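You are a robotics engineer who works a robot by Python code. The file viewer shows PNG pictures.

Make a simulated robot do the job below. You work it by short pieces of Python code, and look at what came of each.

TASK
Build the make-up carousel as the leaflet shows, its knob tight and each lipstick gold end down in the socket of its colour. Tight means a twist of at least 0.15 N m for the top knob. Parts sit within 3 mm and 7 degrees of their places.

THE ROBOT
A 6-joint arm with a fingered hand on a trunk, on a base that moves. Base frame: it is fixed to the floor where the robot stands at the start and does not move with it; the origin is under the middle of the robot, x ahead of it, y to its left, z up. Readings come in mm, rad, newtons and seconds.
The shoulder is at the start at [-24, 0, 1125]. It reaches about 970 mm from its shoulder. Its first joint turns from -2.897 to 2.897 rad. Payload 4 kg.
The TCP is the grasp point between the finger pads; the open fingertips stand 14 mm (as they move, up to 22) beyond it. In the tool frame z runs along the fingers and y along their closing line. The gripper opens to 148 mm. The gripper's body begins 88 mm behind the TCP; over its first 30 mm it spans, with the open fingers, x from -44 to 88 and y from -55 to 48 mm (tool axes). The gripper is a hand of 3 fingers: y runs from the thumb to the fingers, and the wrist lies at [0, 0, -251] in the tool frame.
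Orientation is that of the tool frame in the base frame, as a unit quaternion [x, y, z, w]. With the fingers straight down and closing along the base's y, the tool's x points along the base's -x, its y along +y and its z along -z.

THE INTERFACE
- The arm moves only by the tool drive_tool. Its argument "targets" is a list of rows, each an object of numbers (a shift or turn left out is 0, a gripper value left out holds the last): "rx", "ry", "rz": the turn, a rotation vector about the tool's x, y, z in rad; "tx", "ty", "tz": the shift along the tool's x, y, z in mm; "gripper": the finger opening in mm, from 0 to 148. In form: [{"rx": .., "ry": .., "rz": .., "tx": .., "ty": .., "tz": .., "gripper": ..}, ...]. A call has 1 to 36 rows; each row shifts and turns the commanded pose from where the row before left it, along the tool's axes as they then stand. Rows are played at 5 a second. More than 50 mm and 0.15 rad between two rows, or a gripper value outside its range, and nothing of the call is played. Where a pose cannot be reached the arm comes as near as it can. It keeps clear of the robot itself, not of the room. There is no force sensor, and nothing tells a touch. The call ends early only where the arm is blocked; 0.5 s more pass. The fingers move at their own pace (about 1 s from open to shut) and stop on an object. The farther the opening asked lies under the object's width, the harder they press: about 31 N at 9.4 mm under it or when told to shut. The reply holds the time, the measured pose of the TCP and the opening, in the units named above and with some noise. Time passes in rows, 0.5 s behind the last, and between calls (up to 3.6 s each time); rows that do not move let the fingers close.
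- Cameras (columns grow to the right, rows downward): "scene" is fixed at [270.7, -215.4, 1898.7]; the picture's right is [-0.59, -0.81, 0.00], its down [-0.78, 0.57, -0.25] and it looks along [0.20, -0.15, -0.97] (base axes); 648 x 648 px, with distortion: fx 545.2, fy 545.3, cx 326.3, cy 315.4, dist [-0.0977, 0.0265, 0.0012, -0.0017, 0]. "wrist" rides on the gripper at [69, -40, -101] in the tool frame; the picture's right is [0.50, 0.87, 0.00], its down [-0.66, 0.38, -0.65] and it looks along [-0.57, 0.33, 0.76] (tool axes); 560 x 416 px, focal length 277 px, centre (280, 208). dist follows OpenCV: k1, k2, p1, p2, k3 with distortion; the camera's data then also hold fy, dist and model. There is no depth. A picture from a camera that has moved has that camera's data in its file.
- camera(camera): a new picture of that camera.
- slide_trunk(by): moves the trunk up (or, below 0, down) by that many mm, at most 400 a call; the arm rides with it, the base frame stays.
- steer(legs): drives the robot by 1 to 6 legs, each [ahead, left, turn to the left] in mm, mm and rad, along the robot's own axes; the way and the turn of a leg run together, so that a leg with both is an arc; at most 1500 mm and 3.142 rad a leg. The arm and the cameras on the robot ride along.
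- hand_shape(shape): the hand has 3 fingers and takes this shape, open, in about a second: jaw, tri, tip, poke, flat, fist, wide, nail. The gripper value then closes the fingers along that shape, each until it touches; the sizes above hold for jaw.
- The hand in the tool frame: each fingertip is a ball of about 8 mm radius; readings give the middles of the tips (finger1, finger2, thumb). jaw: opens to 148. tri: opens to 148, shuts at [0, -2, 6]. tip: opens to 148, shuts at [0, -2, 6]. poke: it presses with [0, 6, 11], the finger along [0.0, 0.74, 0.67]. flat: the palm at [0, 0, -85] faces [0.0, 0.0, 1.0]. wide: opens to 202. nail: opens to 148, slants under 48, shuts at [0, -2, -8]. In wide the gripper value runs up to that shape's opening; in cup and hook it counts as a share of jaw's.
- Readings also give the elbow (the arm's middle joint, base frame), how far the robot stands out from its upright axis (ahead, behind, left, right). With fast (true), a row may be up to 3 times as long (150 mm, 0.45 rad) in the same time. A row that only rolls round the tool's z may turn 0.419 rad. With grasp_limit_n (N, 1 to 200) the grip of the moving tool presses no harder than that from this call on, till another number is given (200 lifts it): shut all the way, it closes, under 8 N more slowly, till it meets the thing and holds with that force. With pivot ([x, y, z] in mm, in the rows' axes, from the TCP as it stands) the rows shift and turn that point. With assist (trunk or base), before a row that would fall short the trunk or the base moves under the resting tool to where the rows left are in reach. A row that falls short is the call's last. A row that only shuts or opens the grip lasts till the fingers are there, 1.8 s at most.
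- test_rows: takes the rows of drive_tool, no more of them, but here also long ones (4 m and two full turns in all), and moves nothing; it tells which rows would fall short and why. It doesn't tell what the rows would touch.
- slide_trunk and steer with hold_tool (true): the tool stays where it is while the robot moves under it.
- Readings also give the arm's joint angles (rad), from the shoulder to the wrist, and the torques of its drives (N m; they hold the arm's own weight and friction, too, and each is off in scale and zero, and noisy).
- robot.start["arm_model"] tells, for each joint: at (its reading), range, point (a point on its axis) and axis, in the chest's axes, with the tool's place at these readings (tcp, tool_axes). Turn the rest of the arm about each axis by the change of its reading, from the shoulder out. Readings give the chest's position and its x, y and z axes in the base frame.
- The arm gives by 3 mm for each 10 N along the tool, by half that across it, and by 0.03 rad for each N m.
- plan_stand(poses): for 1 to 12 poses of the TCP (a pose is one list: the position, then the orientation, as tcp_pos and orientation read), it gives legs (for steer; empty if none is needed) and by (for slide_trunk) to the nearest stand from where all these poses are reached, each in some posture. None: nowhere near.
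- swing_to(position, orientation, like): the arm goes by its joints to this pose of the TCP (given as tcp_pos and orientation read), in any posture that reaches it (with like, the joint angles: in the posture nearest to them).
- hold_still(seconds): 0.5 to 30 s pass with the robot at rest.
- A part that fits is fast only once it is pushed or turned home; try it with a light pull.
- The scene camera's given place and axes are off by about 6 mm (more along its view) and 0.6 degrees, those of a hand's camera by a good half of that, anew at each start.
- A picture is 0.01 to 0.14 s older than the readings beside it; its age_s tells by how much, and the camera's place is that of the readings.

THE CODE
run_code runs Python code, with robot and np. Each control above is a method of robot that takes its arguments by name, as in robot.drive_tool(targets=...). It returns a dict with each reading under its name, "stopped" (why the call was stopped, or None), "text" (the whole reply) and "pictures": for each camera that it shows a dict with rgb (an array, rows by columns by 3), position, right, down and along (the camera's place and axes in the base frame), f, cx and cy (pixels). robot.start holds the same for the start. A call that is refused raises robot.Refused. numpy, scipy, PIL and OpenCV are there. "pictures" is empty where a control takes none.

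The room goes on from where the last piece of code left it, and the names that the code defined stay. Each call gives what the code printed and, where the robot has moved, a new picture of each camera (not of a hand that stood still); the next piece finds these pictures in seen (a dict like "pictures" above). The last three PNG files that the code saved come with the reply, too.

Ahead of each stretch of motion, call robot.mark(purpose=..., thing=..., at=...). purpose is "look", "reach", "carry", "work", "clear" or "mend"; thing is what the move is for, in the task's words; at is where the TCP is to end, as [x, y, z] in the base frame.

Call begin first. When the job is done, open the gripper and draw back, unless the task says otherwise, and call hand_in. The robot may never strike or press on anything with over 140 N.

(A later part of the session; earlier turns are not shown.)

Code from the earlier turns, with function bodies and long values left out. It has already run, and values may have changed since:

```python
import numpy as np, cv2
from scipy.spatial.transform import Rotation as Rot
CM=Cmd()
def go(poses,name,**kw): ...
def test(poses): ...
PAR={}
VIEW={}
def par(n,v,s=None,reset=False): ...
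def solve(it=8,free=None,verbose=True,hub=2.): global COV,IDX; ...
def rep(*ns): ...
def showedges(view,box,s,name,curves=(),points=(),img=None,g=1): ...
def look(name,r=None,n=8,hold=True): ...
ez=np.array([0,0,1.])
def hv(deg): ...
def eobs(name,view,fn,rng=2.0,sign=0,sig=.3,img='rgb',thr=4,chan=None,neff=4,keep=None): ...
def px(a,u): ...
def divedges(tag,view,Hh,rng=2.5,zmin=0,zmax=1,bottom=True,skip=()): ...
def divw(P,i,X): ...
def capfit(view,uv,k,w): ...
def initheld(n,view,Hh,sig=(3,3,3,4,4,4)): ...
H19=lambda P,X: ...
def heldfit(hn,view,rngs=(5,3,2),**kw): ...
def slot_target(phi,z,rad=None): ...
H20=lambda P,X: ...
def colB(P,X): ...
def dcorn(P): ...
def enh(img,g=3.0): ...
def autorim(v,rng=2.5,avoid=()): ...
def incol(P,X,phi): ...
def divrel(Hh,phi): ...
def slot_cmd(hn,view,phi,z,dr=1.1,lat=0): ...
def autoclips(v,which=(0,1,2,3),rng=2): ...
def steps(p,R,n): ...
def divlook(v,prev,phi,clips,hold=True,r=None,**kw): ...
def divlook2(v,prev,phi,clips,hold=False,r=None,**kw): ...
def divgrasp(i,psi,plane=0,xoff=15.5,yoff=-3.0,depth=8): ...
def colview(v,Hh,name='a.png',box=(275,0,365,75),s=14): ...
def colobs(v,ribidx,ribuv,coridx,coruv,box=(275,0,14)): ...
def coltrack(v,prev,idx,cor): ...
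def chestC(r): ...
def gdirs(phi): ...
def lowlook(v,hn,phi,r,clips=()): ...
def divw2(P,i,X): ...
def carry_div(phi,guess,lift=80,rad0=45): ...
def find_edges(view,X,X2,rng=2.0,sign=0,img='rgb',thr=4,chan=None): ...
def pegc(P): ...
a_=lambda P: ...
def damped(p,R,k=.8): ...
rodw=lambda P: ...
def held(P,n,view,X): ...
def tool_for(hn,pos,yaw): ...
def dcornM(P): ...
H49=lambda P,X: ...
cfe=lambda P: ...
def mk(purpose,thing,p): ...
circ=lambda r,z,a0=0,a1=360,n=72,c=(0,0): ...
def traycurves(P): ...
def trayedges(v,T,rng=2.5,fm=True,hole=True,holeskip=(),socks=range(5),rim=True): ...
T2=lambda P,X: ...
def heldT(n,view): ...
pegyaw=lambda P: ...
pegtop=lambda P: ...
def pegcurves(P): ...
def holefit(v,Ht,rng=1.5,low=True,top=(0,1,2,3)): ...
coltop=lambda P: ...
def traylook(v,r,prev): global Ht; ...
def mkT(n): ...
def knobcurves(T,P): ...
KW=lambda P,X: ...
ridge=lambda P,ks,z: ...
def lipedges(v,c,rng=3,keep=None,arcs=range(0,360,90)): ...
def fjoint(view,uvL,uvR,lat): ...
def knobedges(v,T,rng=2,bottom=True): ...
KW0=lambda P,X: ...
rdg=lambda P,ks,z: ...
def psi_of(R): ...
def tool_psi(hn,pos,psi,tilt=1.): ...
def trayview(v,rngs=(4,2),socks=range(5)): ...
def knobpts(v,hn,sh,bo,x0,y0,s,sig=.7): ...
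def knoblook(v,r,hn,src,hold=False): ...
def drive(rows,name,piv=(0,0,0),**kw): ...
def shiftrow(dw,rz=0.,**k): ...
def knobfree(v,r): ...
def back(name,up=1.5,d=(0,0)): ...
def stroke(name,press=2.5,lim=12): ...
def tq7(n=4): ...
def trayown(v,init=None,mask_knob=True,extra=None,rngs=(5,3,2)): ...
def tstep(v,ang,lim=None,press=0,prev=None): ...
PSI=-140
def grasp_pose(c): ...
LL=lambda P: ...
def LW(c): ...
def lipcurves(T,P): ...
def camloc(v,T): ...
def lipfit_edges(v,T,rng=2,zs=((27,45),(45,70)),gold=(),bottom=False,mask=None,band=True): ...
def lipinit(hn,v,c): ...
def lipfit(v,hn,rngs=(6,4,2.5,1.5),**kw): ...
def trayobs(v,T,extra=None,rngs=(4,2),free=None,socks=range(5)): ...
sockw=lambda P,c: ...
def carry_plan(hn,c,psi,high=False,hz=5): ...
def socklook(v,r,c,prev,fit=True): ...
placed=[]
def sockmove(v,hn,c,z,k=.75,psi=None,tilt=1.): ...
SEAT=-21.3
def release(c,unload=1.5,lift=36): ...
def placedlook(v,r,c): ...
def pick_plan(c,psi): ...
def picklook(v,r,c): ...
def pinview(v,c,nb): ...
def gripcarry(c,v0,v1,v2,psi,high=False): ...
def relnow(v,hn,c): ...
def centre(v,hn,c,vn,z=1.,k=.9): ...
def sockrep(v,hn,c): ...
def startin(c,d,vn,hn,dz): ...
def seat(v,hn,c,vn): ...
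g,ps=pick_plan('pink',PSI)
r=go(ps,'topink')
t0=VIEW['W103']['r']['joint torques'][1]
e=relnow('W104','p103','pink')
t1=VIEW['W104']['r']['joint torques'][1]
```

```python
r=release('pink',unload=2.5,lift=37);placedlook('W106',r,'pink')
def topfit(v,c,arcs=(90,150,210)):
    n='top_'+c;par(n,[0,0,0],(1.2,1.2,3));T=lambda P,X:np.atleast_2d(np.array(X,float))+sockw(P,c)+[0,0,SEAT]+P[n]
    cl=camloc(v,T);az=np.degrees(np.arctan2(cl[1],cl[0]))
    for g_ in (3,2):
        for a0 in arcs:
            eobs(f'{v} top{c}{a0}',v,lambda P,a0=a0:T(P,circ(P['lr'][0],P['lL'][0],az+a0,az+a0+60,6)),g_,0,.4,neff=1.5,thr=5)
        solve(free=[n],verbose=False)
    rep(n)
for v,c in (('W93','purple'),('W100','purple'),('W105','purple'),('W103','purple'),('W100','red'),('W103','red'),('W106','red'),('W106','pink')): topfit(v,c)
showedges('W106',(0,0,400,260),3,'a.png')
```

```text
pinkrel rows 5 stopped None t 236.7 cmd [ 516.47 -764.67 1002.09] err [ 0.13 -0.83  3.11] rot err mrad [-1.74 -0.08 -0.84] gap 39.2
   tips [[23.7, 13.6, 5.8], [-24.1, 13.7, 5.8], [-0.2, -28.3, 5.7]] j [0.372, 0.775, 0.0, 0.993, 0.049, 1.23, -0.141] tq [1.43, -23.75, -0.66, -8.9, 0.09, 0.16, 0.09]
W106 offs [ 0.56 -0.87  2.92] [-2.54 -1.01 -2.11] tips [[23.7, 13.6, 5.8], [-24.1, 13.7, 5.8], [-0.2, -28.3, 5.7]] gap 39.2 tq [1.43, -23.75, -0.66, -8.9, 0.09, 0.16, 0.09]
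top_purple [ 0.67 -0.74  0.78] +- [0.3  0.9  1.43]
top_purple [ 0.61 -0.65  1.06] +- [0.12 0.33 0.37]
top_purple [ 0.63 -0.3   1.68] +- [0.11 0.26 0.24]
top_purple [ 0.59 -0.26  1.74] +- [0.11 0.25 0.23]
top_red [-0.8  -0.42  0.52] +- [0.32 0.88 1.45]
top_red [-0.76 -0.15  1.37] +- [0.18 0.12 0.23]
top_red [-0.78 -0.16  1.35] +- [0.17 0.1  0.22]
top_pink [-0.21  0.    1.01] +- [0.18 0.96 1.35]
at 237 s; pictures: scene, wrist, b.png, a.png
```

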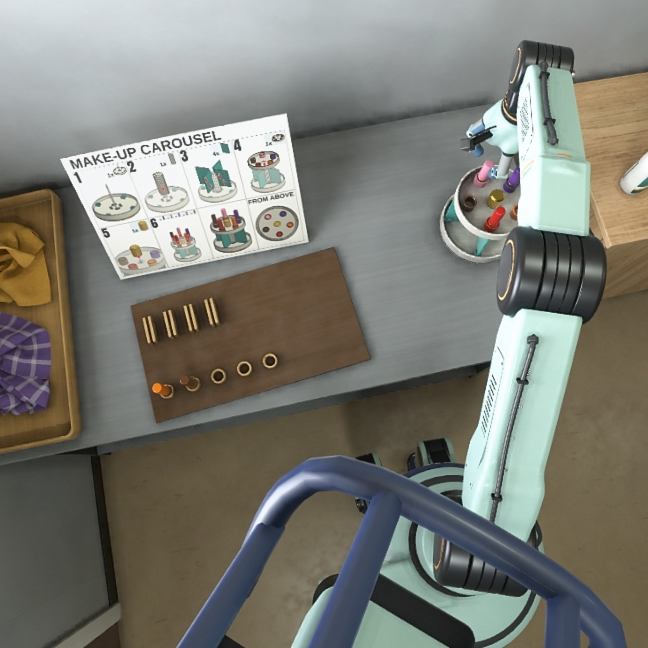

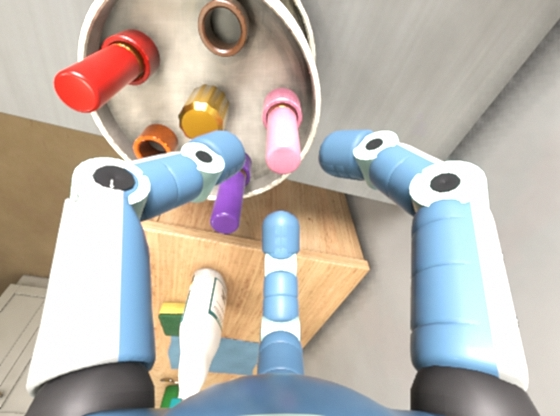

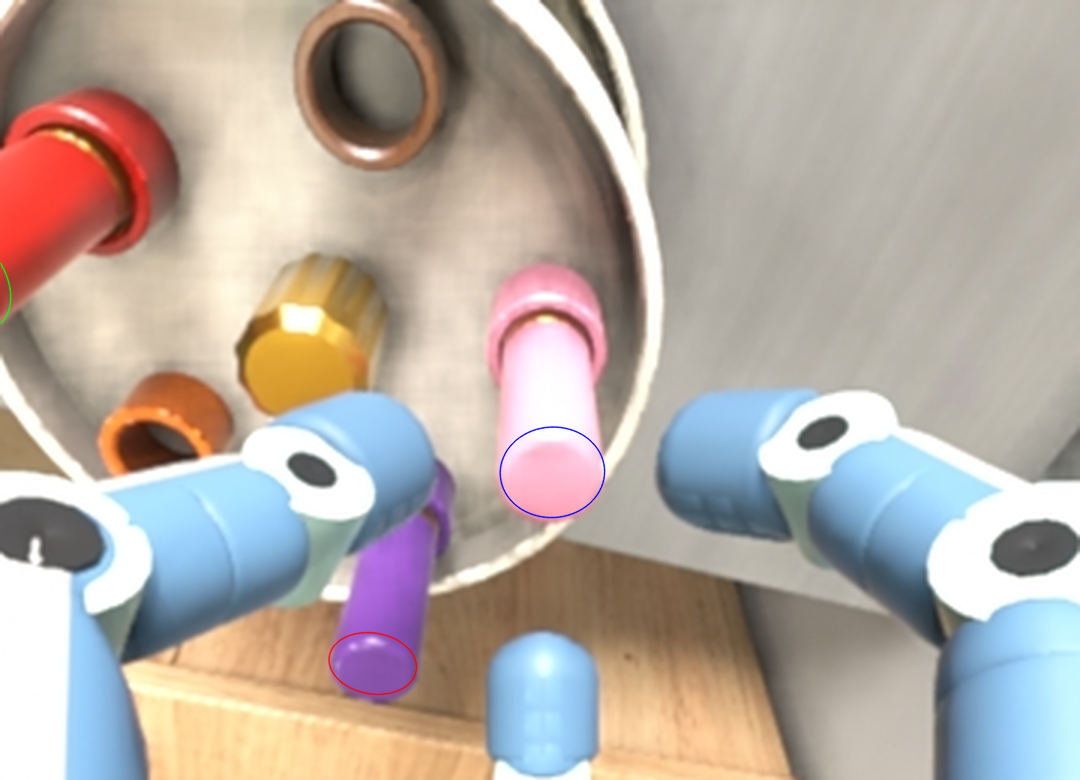

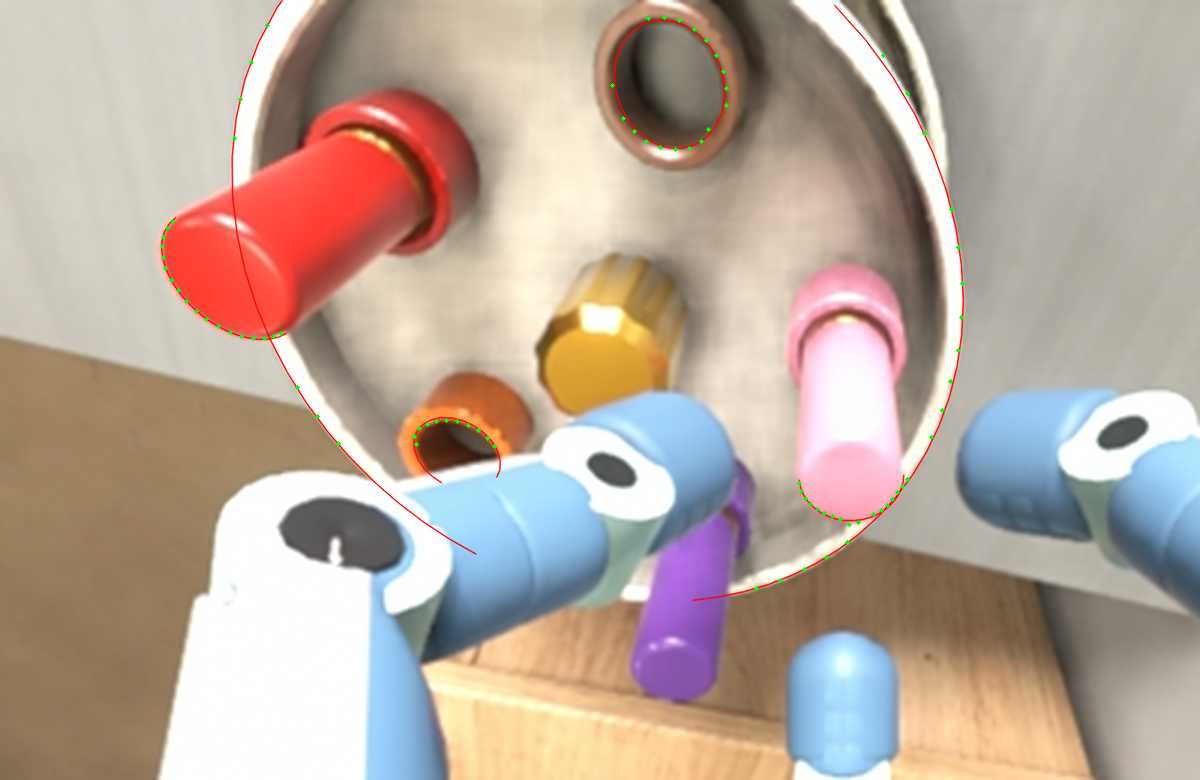

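```python
SEAT0=SEAT
def seat(v,hn,c,vn,zs=-20.4):
    e=relnow(v,hn,c);d=e[2]-zs+1.0;p0=CM.p-e*[.5,.5,0]+[-.2,.2,0]
    poses=[(CM.p+(p0-ez*d-CM.p)*f,CM.R,None) for f in (.22,.55,.84,1)]
    mk('carry',c+' lipstick',poses[-1][0]);r=go(poses,c+'seat');return socklook(vn,r,c,hn,fit=False)
OFFP=np.array([1.3,-.9,1.7])
g,ps=pick_plan('brown',PSI)
mk('reach','brown lipstick',g)
r=go(ps,'tobrown');w=look('W107',r,hold=False);pinview('W107','brown','orange');showedges('W107',(225,30,335,245),4,'a.png')
```

```text
tobrown rows 23 stopped None t 241.7 cmd [546.24 -57.48 852.09] err [ 0.76 -0.22  1.21] rot err mrad [ 0.    0.   -4.01] gap 39.2
   tips [[23.7, 13.6, 5.8], [-24.1, 13.7, 5.8], [-0.2, -28.3, 5.7]] j [-0.873, 0.757, 0.0, 1.606, -0.159, 0.702, 1.445] tq [-1.42, -21.91, -0.99, -6.8, 0.13, 0.0, 0.09]
W107 offs [ 1.24 -0.14  1.71] [-0.73  1.46 -3.84] tips [[23.7, 13.6, 5.8], [-24.1, 13.7, 5.8], [-0.2, -28.3, 5.7]] gap 39.2 tq [-1.42, -21.91, -0.99, -6.8, 0.13, 0.0, 0.09]
pinned [ 0.02 -0.05  0.67] [[-0.34  0.63 67.71]
 [-0.43  0.58 -5.12]]
at 242 s; pictures: scene, wrist, a.png
```

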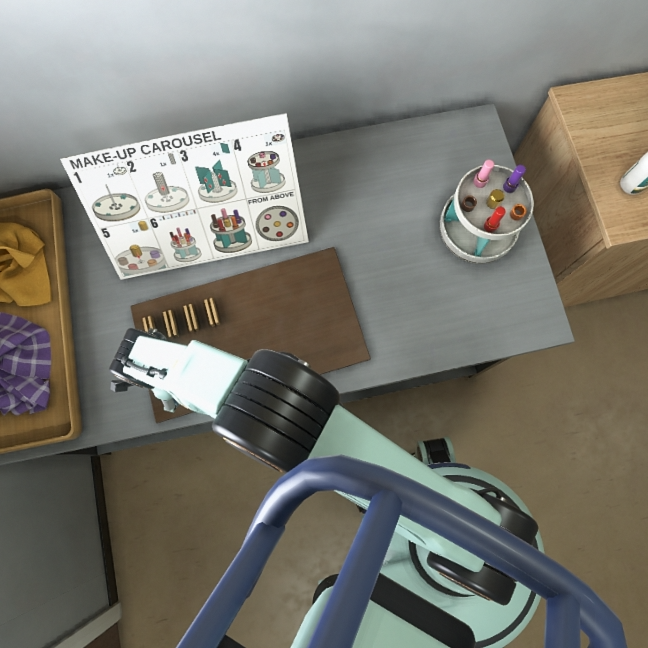

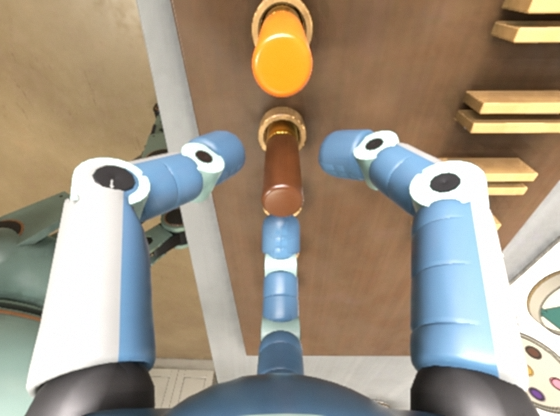

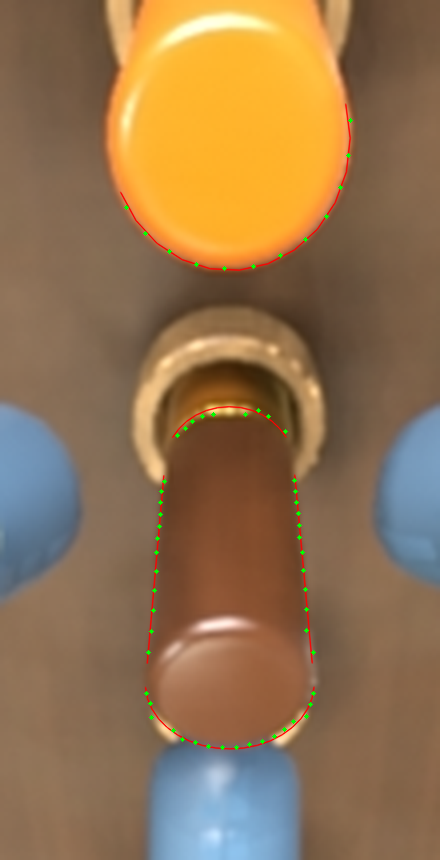

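```python
H=gripcarry('brown','W107','W108','W109',PSI)
```

```text
lgrip rows 3 stopped None t 243.4 cmd [546.24 -57.48 852.09] err [ 0.66 -0.22  1.41] rot err mrad [ 0.    0.   -4.01] gap 13.6
   tips [[13.3, 7.3, 5.1], [-13.6, 8.8, 5.7], [-0.2, -11.4, 4.5]] j [-0.874, 0.757, 0.0, 1.607, -0.159, 0.7, 1.445] tq [-1.41, -21.97, -0.83, -6.66, 0.14, 0.04, 0.08]
W108 offs [ 1.11 -0.18  1.89] [-0.5   1.14 -3.59] tips [[13.3, 7.3, 5.1], [-13.6, 8.8, 5.7], [-0.2, -11.4, 4.5]] gap 13.6 tq [-1.41, -21.97, -0.83, -6.66, 0.14, 0.04, 0.08]
p108 [-2.2   1.03 67.87  2.26 -0.56 -0.  ] top in tool [-1.49  3.9  -4.9 ]
browncarry rows 21 stopped None t 247.9 cmd [ 489.8  -705.79  992.69] err [0.1  0.49 1.61] rot err mrad [ 1.94  4.24 -0.24] gap 13.5
   tips [[13.1, 6.8, 5.0], [-13.6, 8.8, 5.7], [-0.1, -10.2, 5.2]] j [0.335, 0.585, 0.0, 1.384, 0.058, 1.007, 0.087] tq [1.47, -22.67, -0.97, -8.3, 0.07, -0.01, 0.11]
W109 offs [0.34 0.21 1.95] [ 0.73  3.12 -0.07] tips [[13.1, 6.8, 5.0], [-13.6, 8.8, 5.7], [-0.1, -10.2, 5.2]] gap 13.5 tq [1.47, -22.67, -0.97, -8.3, 0.07, -0.01, 0.11]
p109 [-0.29  0.09 68.06  3.67  1.14 -0.  ] top in tool [-1.74  4.75 -4.6 ]
bottom - socket [-0.45  1.79  3.83] axis [-0.72 -3.69 99.93] vt [-0.07 -1.41 -0.41] vr [-1.12 -0.39 -0.33]
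at 248 s; pictures: scene, wrist, b.png, a.png
```

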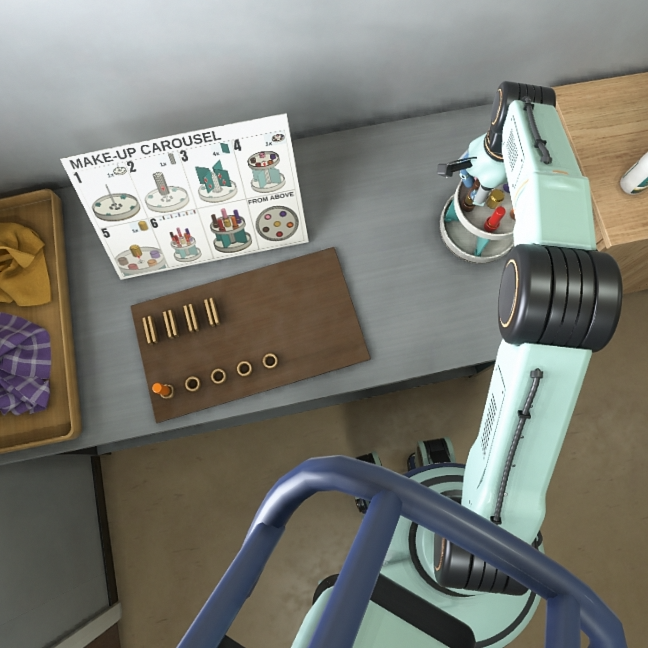

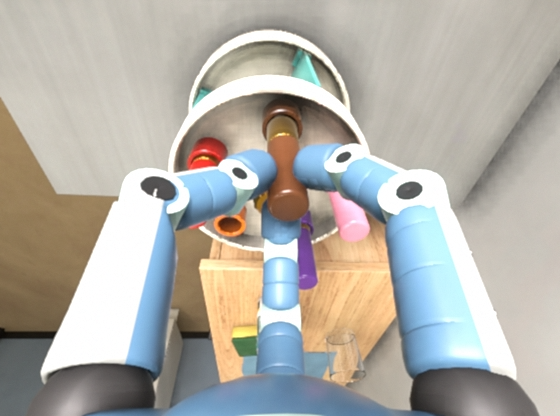

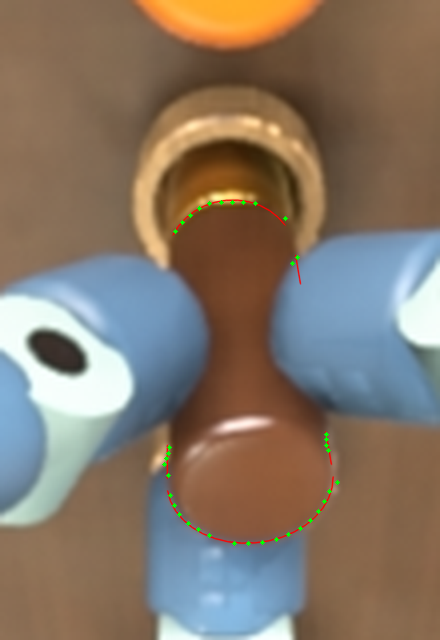

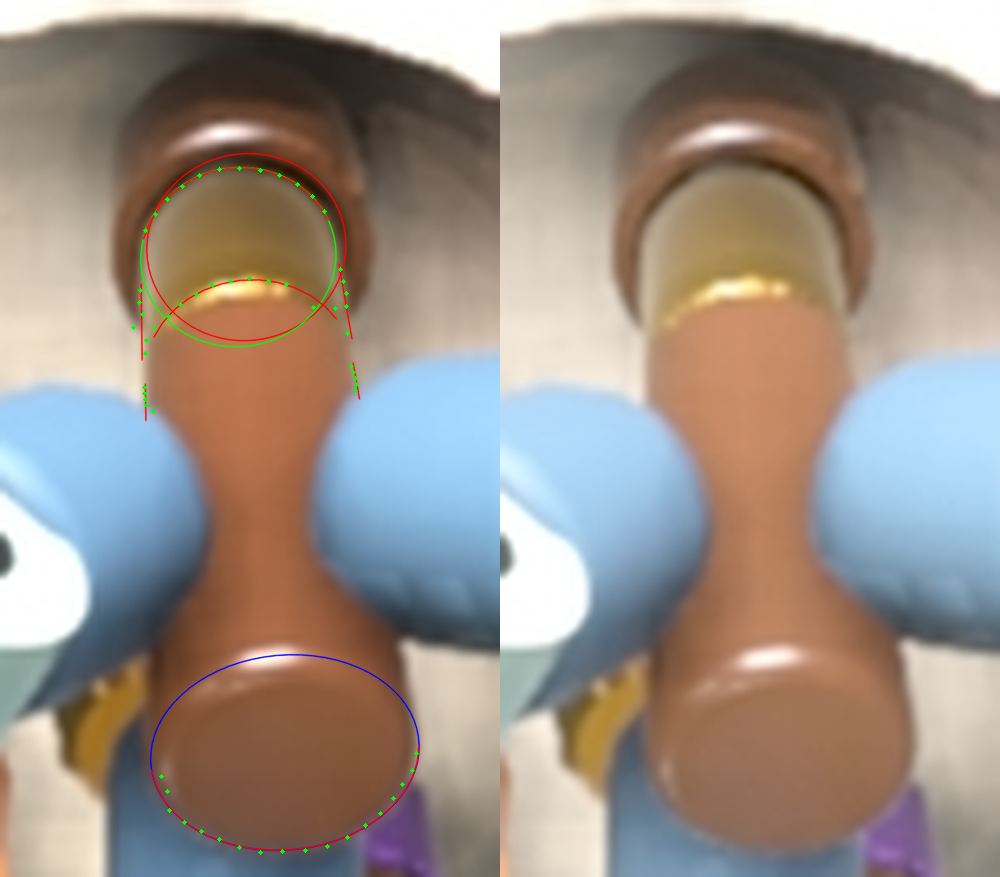

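```python
p,R=sockmove('W109','p109','brown',1.8,k=.85)
mk('carry','brown lipstick',p)
r=go(steps(p,R,3),'brownlow')
H=socklook('W110',r,'brown','p109',fit=False)
```

```text
end shift [ 0.38 -1.52 -2.04] turn mrad [-31.37   6.15  -0.35]
brownlow rows 3 stopped None t 248.6 cmd [ 490.6  -705.18  990.58] err [ 1.3  -1.32  1.32] rot err mrad [ 2.86 -0.23  0.23] gap 13.5
   tips [[13.1, 6.8, 5.0], [-13.6, 8.8, 5.7], [-0.1, -10.2, 5.2]] j [0.323, 0.576, 0.0, 1.407, 0.026, 0.974, 0.115] tq [1.38, -22.32, -0.64, -8.09, 0.03, -0.06, 0.09]
W110 offs [ 1.15 -1.44  1.43] [ 2.05 -0.43 -0.09] tips [[13.1, 6.8, 5.0], [-13.6, 8.8, 5.7], [-0.1, -10.2, 5.2]] gap 13.5 tq [1.38, -22.32, -0.64, -8.09, 0.03, -0.06, 0.09]
bottom - socket [ 0.04 -0.22  1.25] axis [ -0.39  -0.79 100.  ] vt [-0.97 -0.4  -0.43] vr [-0.15  0.34 -1.1 ]
at 249 s; pictures: scene, wrist, a.png
```

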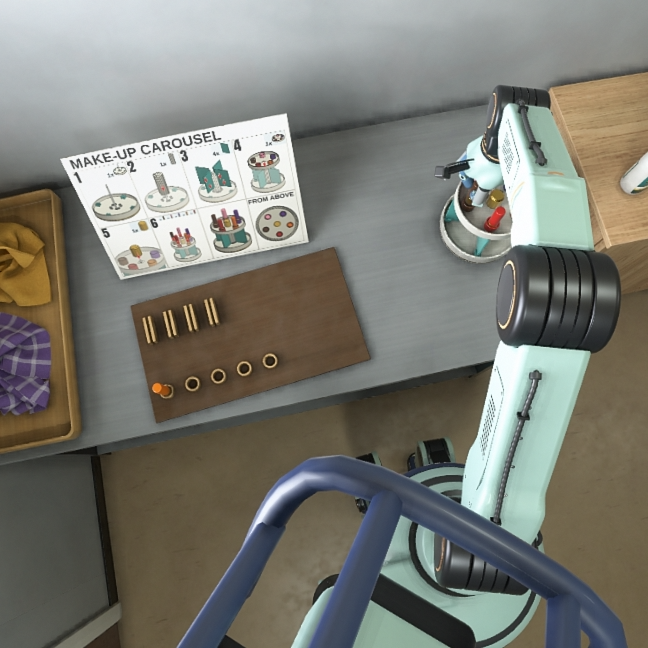

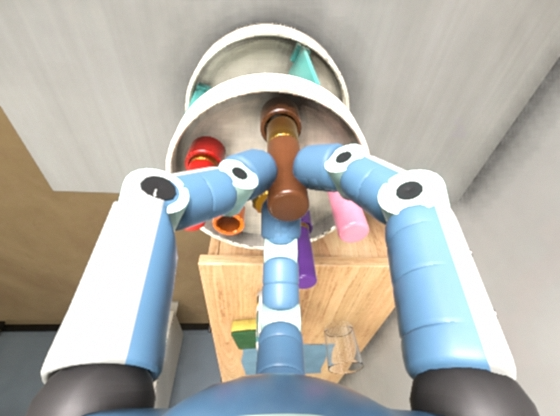

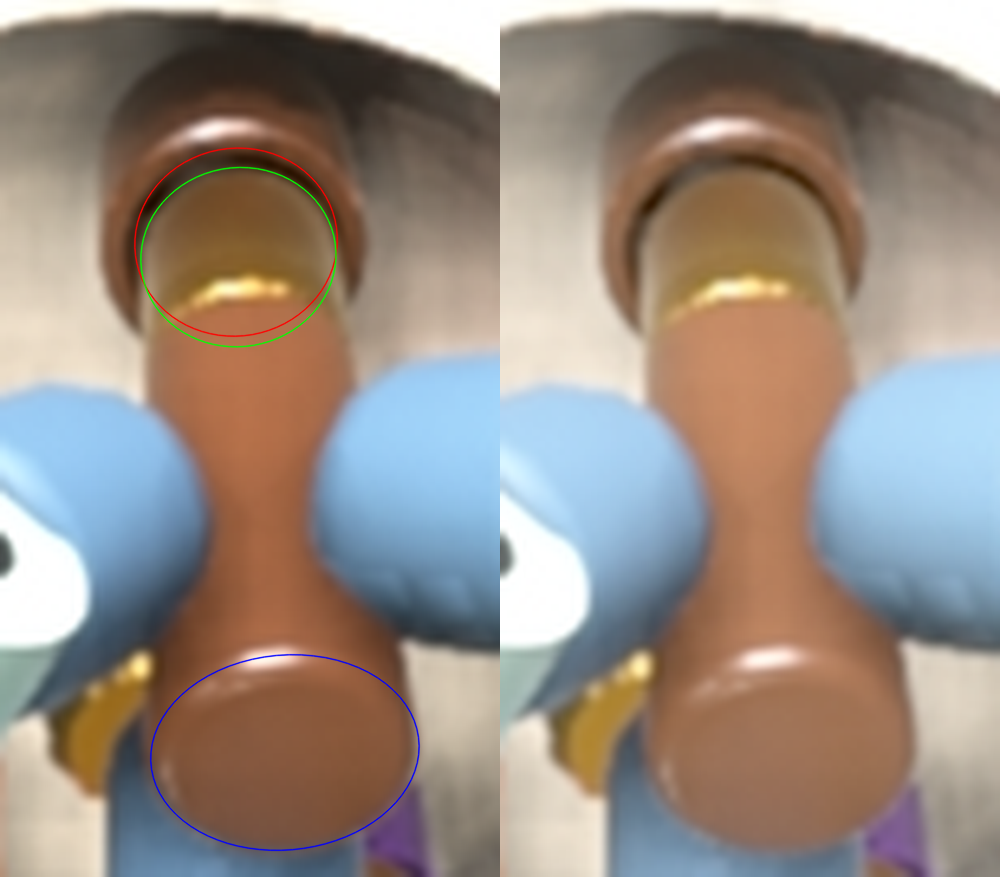

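```python
t0=VIEW['W110']['r']['joint torques'][1]
H=startin('brown',(-.25,.12),'W111','p109',6.8)
e=relnow('W111','p109','brown');t1=VIEW['W111']['r']['joint torques'][1]
if e[2]<-4.3 and t1-t0<1.5: H=seat('W111','p109','brown','W112')
```

```text
brownin rows 3 stopped None t 249.5 cmd [ 490.35 -705.06  983.78] err [ 1.15 -0.54  1.12] rot err mrad [ 2.86 -0.23  0.23] gap 13.5
   tips [[13.0, 7.8, 4.9], [-13.6, 8.5, 5.6], [-0.5, -12.6, 5.6]] j [0.323, 0.585, 0.0, 1.412, 0.026, 0.96, 0.117] tq [1.11, -22.18, -0.69, -8.1, 0.18, -0.07, 0.09]
W111 offs [ 0.96 -0.61  1.1 ] [ 2.9  -0.28 -0.79] tips [[13.0, 7.8, 4.9], [-13.6, 8.5, 5.6], [-0.5, -12.6, 5.6]] gap 13.5 tq [1.11, -22.18, -0.69, -8.1, 0.18, -0.07, 0.09]
bottom - socket [ 0.12 -0.28 -5.17] axis [ -0.41  -0.73 100.  ] vt [-0.45 -1.37  0.28] vr [-1.6   0.01 -0.69]
brownseat rows 4 stopped None t 250.7 cmd [ 490.09 -704.72  967.54] err [ 0.81 -0.98  2.06] rot err mrad [ 2.86 -0.23  0.23] gap 13.5
   tips [[13.0, 7.8, 4.9], [-13.6, 8.5, 5.6], [-0.5, -12.6, 5.6]] j [0.321, 0.602, 0.0, 1.429, 0.026, 0.923, 0.117] tq [0.67, -21.66, -0.66, -7.49, 0.31, 0.09, 0.1]
W112 offs [ 0.94 -1.27  2.09] [1.58 0.03 0.09] tips [[13.0, 7.8, 4.9], [-13.6, 8.5, 5.6], [-0.5, -12.6, 5.6]] gap 13.5 tq [0.67, -21.66, -0.66, -7.49, 0.31, 0.09, 0.1]
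bottom - socket [ -0.65   0.56 -21.04] axis [ -0.37  -0.73 100.  ] vt [-0.93 -0.21 -0.35] vr [-0.23  0.08 -0.63]
at 251 s; pictures: scene, wrist, a.png
```

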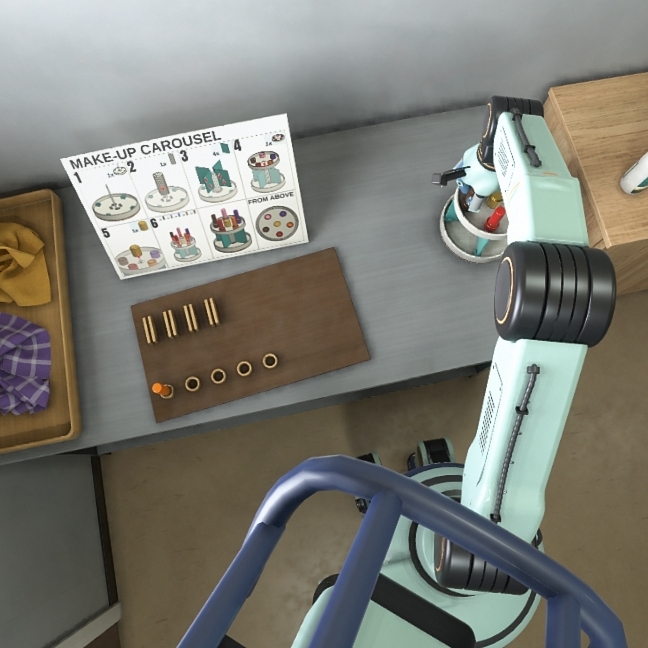

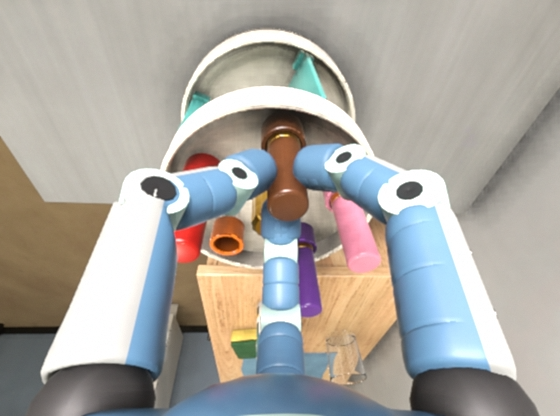

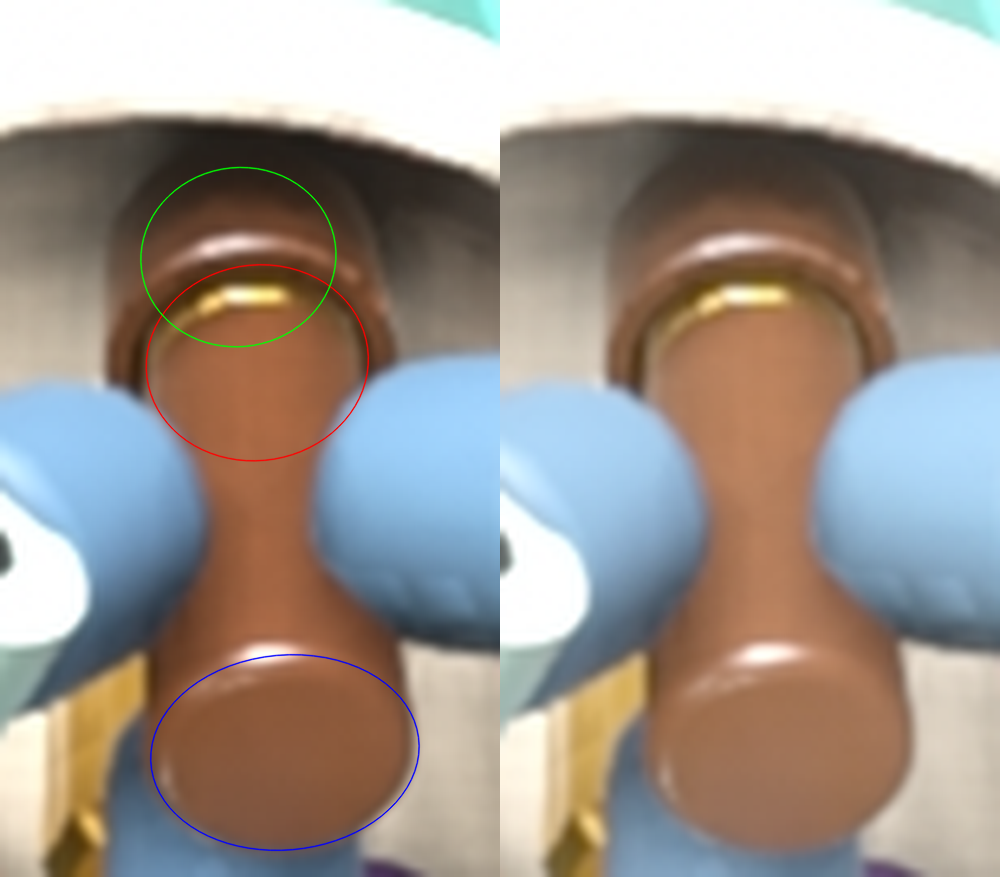

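```python
r=release('brown',unload=0,lift=37);placedlook('W113',r,'brown')
g,ps=pick_plan('orange',PSI)
mk('reach','orange lipstick',g)
r=go(ps,'toorange');w=look('W114',r,hold=False);pinview('W114','orange',None);showedges('W114',(225,60,335,245),4,'a.png')
```

```text
brownrel rows 4 stopped None t 252.8 cmd [ 490.09 -704.72 1004.54] err [2.21 0.12 1.66] rot err mrad [-0.89 -1.59  0.21] gap 41.8
   tips [[24.4, 14.1, 6.5], [-24.2, 13.6, 6.3], [0.4, -27.4, 4.9]] j [0.323, 0.56, 0.0, 1.395, 0.026, 1.002, 0.117] tq [1.39, -22.41, -0.61, -8.69, 0.08, 0.14, 0.05]
W113 offs [ 2.03 -0.63  1.  ] [-0.35 -0.93  1.02] tips [[24.4, 14.1, 6.5], [-24.2, 13.6, 6.3], [0.4, -27.4, 4.9]] gap 41.8 tq [1.39, -22.41, -0.61, -8.69, 0.08, 0.14, 0.05]
toorange rows 23 stopped None t 258.0 cmd [564.75  -5.57 852.09] err [ 2.35 -2.33  1.91] rot err mrad [-1.37  3.76 -0.25] gap 41.8
   tips [[24.4, 14.1, 6.5], [-24.2, 13.6, 6.3], [0.4, -27.4, 4.9]] j [-0.935, 0.85, 0.0, 1.415, -0.145, 0.808, 1.484] tq [-1.93, -23.17, -0.76, -7.36, 0.15, 0.03, 0.08]
W114 offs [ 2.56 -1.75  2.08] [-1.76  3.71  0.08] tips [[24.4, 14.1, 6.5], [-24.2, 13.6, 6.3], [0.4, -27.4, 4.9]] gap 41.8 tq [-1.93, -23.17, -0.76, -7.36, 0.15, 0.03, 0.08]
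pinned [-0.5  -0.24 -0.44] [[ 0.43 -1.27 66.97]
 [ 0.14 -1.32 -5.86]]
at 258 s; pictures: scene, wrist, b.png, a.png
```

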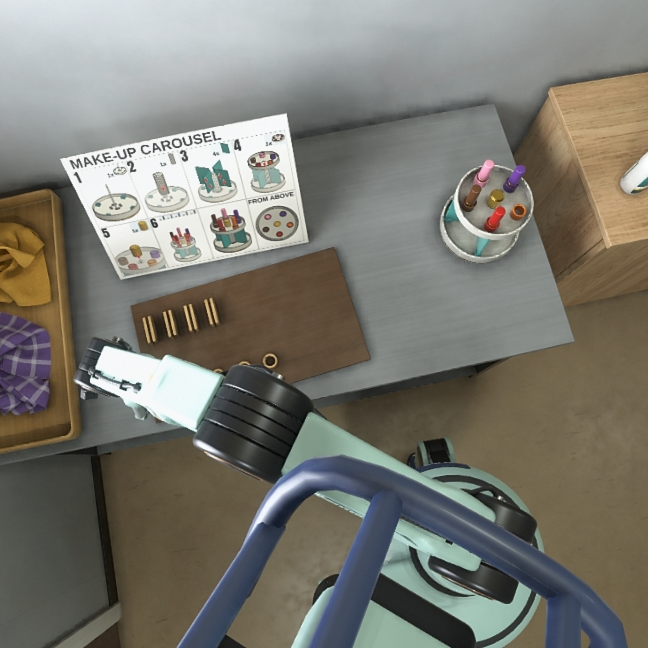

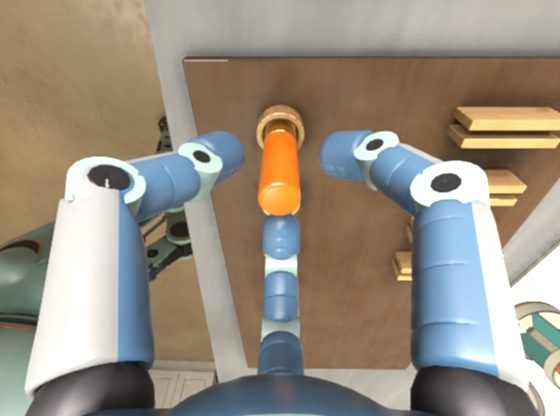

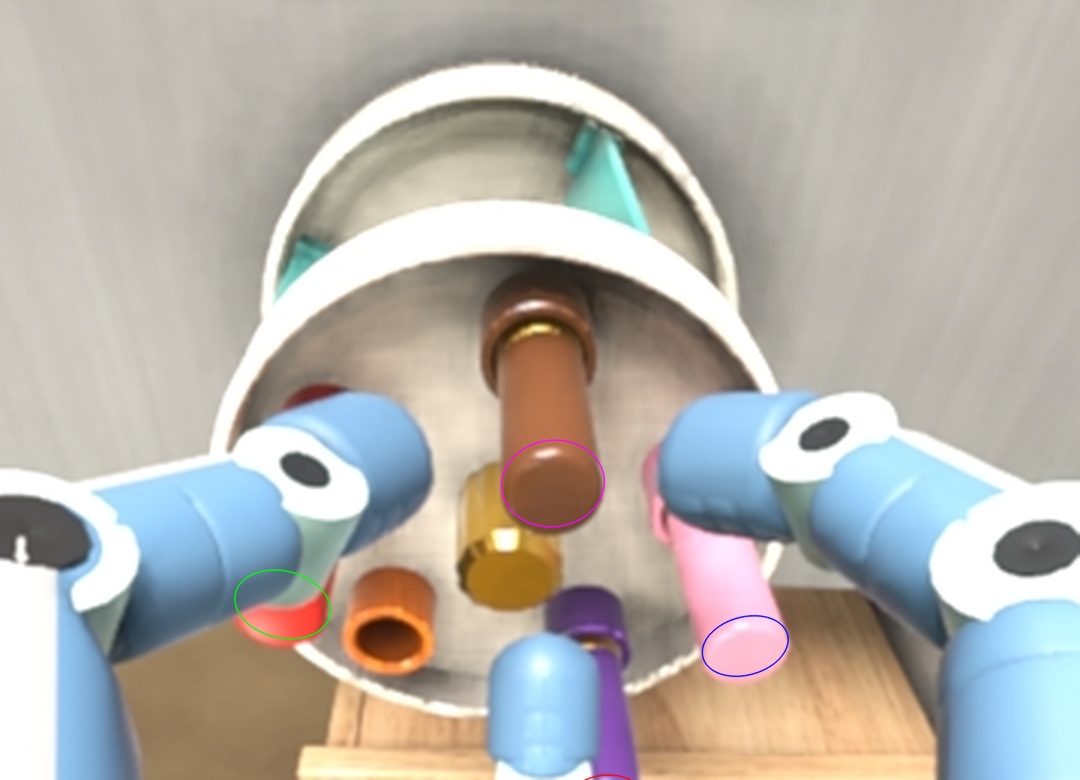

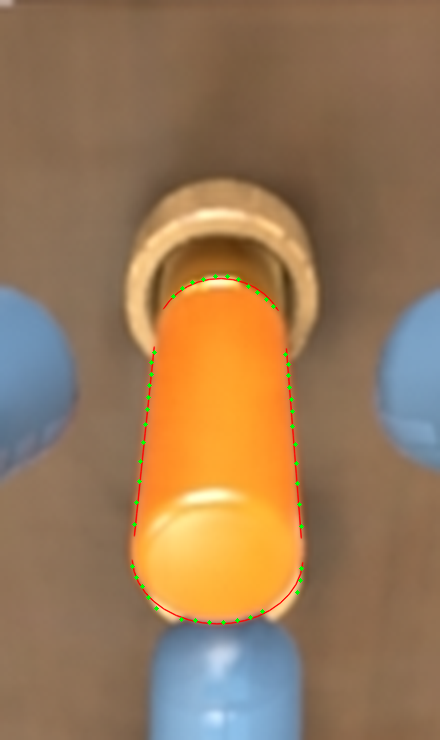

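```python
OFFC=np.array([1.2,-1.2,1.5])
lipinit('ptmp','W114','orange');p,R,ps=carry_plan('ptmp','orange',-134,True,4)
pts=np.array([q[0] for q in ps]);dense=np.vstack([np.linspace(a,b,12) for a,b in zip(pts[:-1],pts[1:])])-ez*67
clear=[]
for o in placed:
    s=sockw(PAR,o);h=np.hypot(*(dense-s)[:,:2].T)-19;v_=dense[:,2]-976;clear.append(np.maximum(h,v_).min())
print(dict(zip(placed,np.round(clear))));test(ps)
assert min(clear)>14
H=gripcarry('orange','W114','W115','W116',-134,True)
```

```text
{'purple': np.float64(43.0), 'red': np.float64(18.0), 'pink': np.float64(76.0), 'brown': np.float64(40.0)}
25 every row is in reach
fingertips at the last pose, as now bent (base frame): [[448.0, -771.0, 988.0], [415.0, -805.0, 988.0], [401.0, -759.0, 989.0]]
lgrip rows 3 stopped None t 260.0 cmd [564.75  -5.57 852.09] err [ 2.35 -2.23  1.91] rot err mrad [-1.37  3.76 -0.25] gap 18.0
   tips [[11.4, 6.4, 5.3], [-12.1, 7.4, 4.7], [0.3, -16.3, 4.9]] j [-0.935, 0.85, 0.0, 1.415, -0.145, 0.806, 1.484] tq [-1.76, -23.46, -0.7, -7.53, 0.19, 0.02, 0.07]
W115 offs [ 2.56 -1.7   2.08] [-1.75  3.67  0.11] tips [[11.4, 6.4, 5.3], [-12.1, 7.4, 4.7], [0.3, -16.3, 4.9]] gap 18.0 tq [-1.76, -23.46, -0.7, -7.53, 0.19, 0.02, 0.07]
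p115 [ 0.3  -1.17 66.55 -0.61  0.37  0.  ] top in tool [-0.17 -1.95 -6.27]
orangecarry rows 25 stopped None t 265.5 cmd [ 420.56 -777.97  991.91] err [-1.06 -1.13  1.19] rot err mrad [-2.54  1.66 -6.18] gap 18.0
   tips [[11.4, 6.4, 5.3], [-12.5, 7.4, 5.5], [0.3, -16.3, 4.9]] j [0.499, 0.644, 0.0, 1.292, 0.059, 1.098, -0.173] tq [2.09, -23.05, -0.66, -8.04, 0.14, 0.0, 0.1]
W116 offs [-0.44 -0.76  1.39] [-3.16  2.39 -6.04] tips [[11.4, 6.4, 5.3], [-12.5, 7.4, 5.5], [0.3, -16.3, 4.9]] gap 18.0 tq [2.09, -23.05, -0.66, -8.04, 0.14, 0.0, 0.1]
p116 [ 0.74 -1.26 66.54 -0.84  0.71  0.  ] top in tool [-0.16 -2.33 -6.27]
bottom - socket [-1.19  0.06  3.65] axis [ -0.8    0.27 100.  ] vt [ 0.12 -0.49 -0.23] vr [-0.5  -0.47 -0.81]
at 265 s; pictures: scene, wrist, b.png, a.png
```

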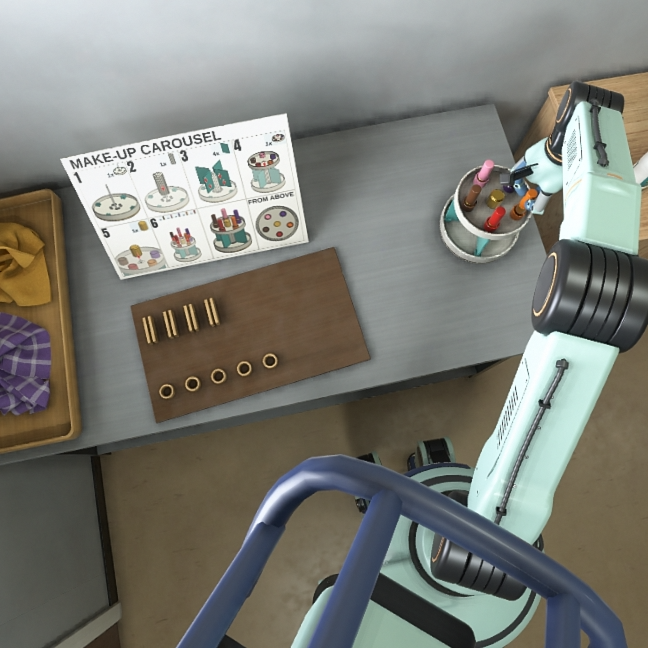

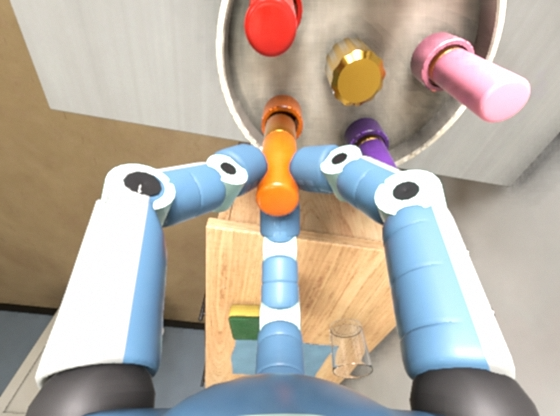

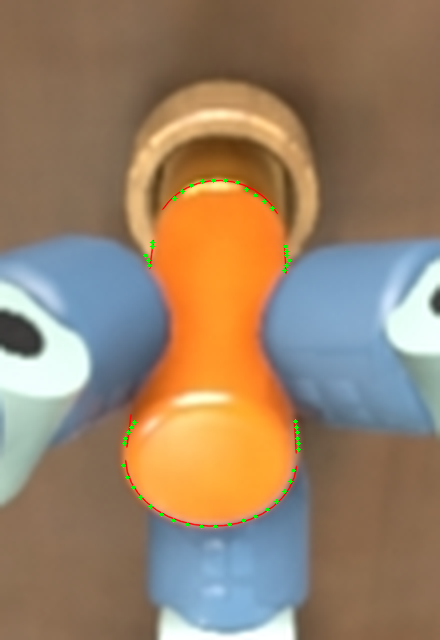

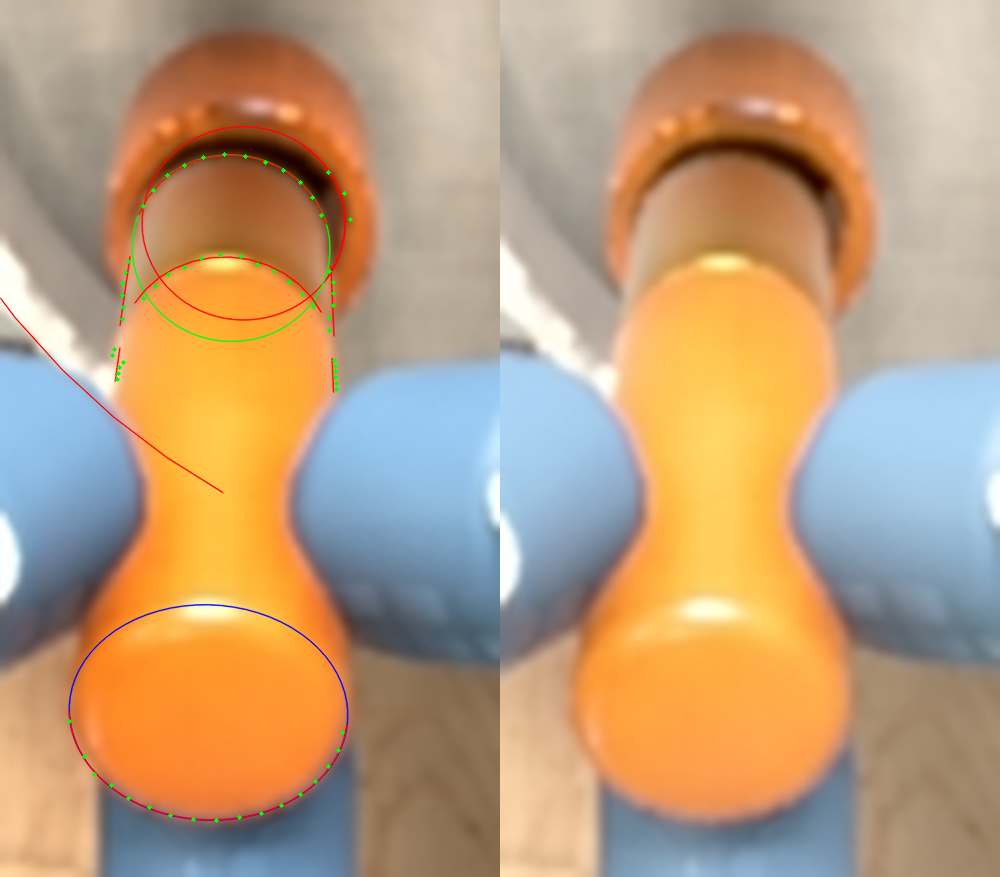

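```python
H=centre('W116','p116','orange','W117',z=1.3,k=.7)
```

```text
orangelow rows 2 stopped None t 266.1 cmd [ 421.39 -778.    989.56] err [0.31 0.6  1.74] rot err mrad [-2.54  1.66 -6.18] gap 18.0
   tips [[11.4, 6.4, 5.3], [-12.5, 7.4, 5.5], [0.3, -16.3, 4.9]] j [0.497, 0.648, 0.0, 1.29, 0.059, 1.096, -0.169] tq [2.17, -22.95, -0.87, -8.47, 0.15, 0.04, 0.01]
W117 offs [ 0.61 -0.41  1.55] [-1.99  2.69 -6.01] tips [[11.4, 6.4, 5.3], [-12.5, 7.4, 5.5], [0.3, -16.3, 4.9]] gap 18.0 tq [2.17, -22.95, -0.87, -8.47, 0.15, 0.04, 0.01]
bottom - socket [0.45 0.32 1.57] axis [ -0.7    0.16 100.  ] vt [-0.05 -0.61 -0.12] vr [-0.6   0.29 -0.28]
at 266 s; pictures: scene, wrist, a.png
```

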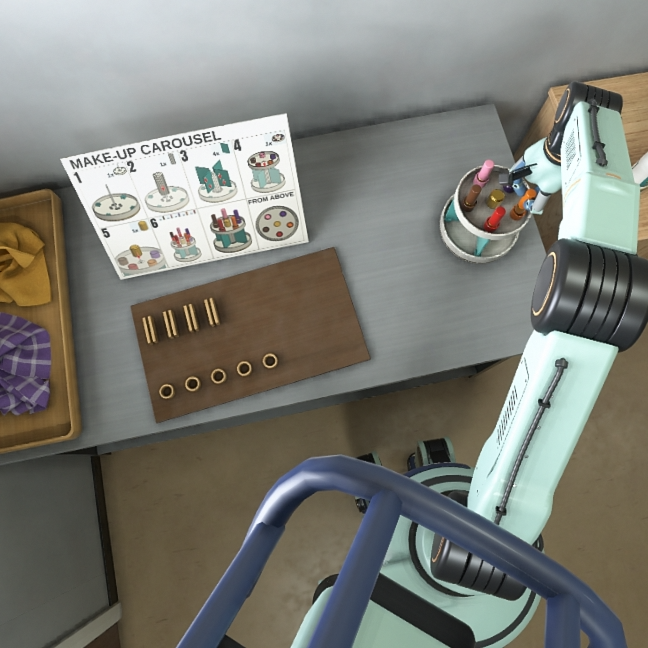

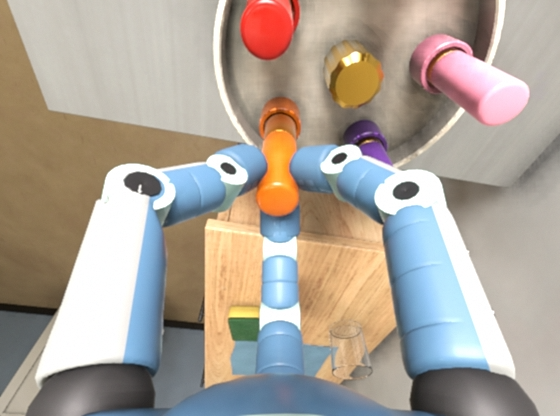

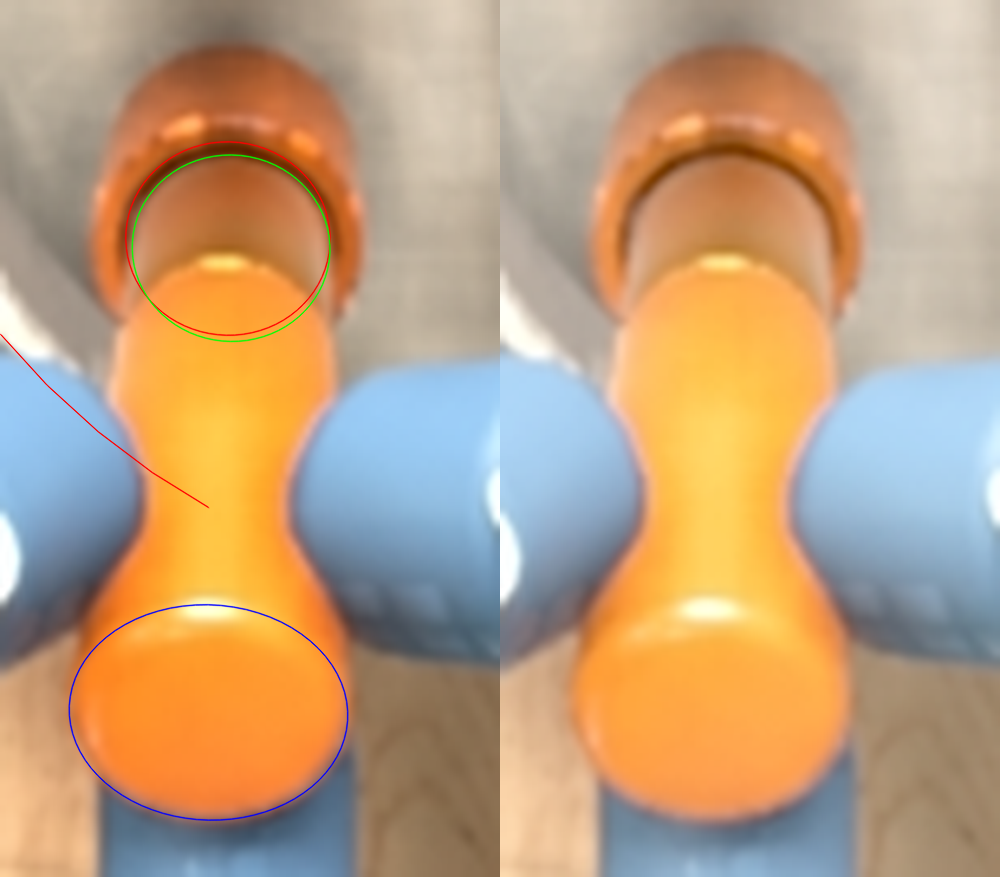

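```python
t0=VIEW['W117']['r']['joint torques'][1]
H=startin('orange',(-.35,-.25),'W118','p116',7.)
e=relnow('W118','p116','orange');t1=VIEW['W118']['r']['joint torques'][1]
if e[2]<-4.3 and t1-t0<1.5: H=seat('W118','p116','orange','W119')
```

```text
orangein rows 3 stopped None t 267.2 cmd [ 421.04 -778.25  982.56] err [1.86 0.15 0.04] rot err mrad [-1.48  4.28 -6.18] gap 18.0
   tips [[11.4, 6.4, 5.3], [-12.5, 7.4, 5.5], [0.3, -16.3, 4.9]] j [0.496, 0.656, 0.0, 1.297, 0.059, 1.08, -0.169] tq [2.01, -22.55, -0.65, -8.21, 0.13, 0.03, 0.03]
W118 offs [ 1.64 -0.51  0.26] [-1.78  4.68 -5.43] tips [[11.4, 6.4, 5.3], [-12.5, 7.4, 5.5], [0.3, -16.3, 4.9]] gap 18.0 tq [2.01, -22.55, -0.65, -8.21, 0.13, 0.03, 0.03]
bottom - socket [ 0.24  0.17 -5.82] axis [ -0.5    0.12 100.  ] vt [-0.8  -0.43  0.77] vr [-0.36  0.24 -0.01]
orangeseat rows 4 stopped None t 268.2 cmd [ 420.72 -778.14  966.98] err [1.48 0.14 2.42] rot err mrad [-3.32  3.5  -6.18] gap 18.9
   tips [[11.4, 6.4, 5.3], [-12.5, 7.4, 5.5], [0.3, -16.3, 4.9]] j [0.494, 0.67, 0.0, 1.312, 0.059, 1.049, -0.169] tq [1.87, -22.49, -0.76, -7.47, 0.25, 0.27, 0.06]
W119 offs [1.54 0.12 2.78] [-3.13  3.4  -6.15] tips [[11.4, 6.4, 5.3], [-12.5, 7.4, 5.5], [0.3, -16.3, 4.9]] gap 18.9 tq [1.87, -22.49, -0.76, -7.47, 0.25, 0.27, 0.06]
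bottom - socket [  0.04   0.63 -19.54] axis [ -0.6    0.25 100.  ] vt [-0.65 -0.62  0.11] vr [-0.38  0.56 -0.15]
at 268 s; pictures: scene, wrist, a.png
```

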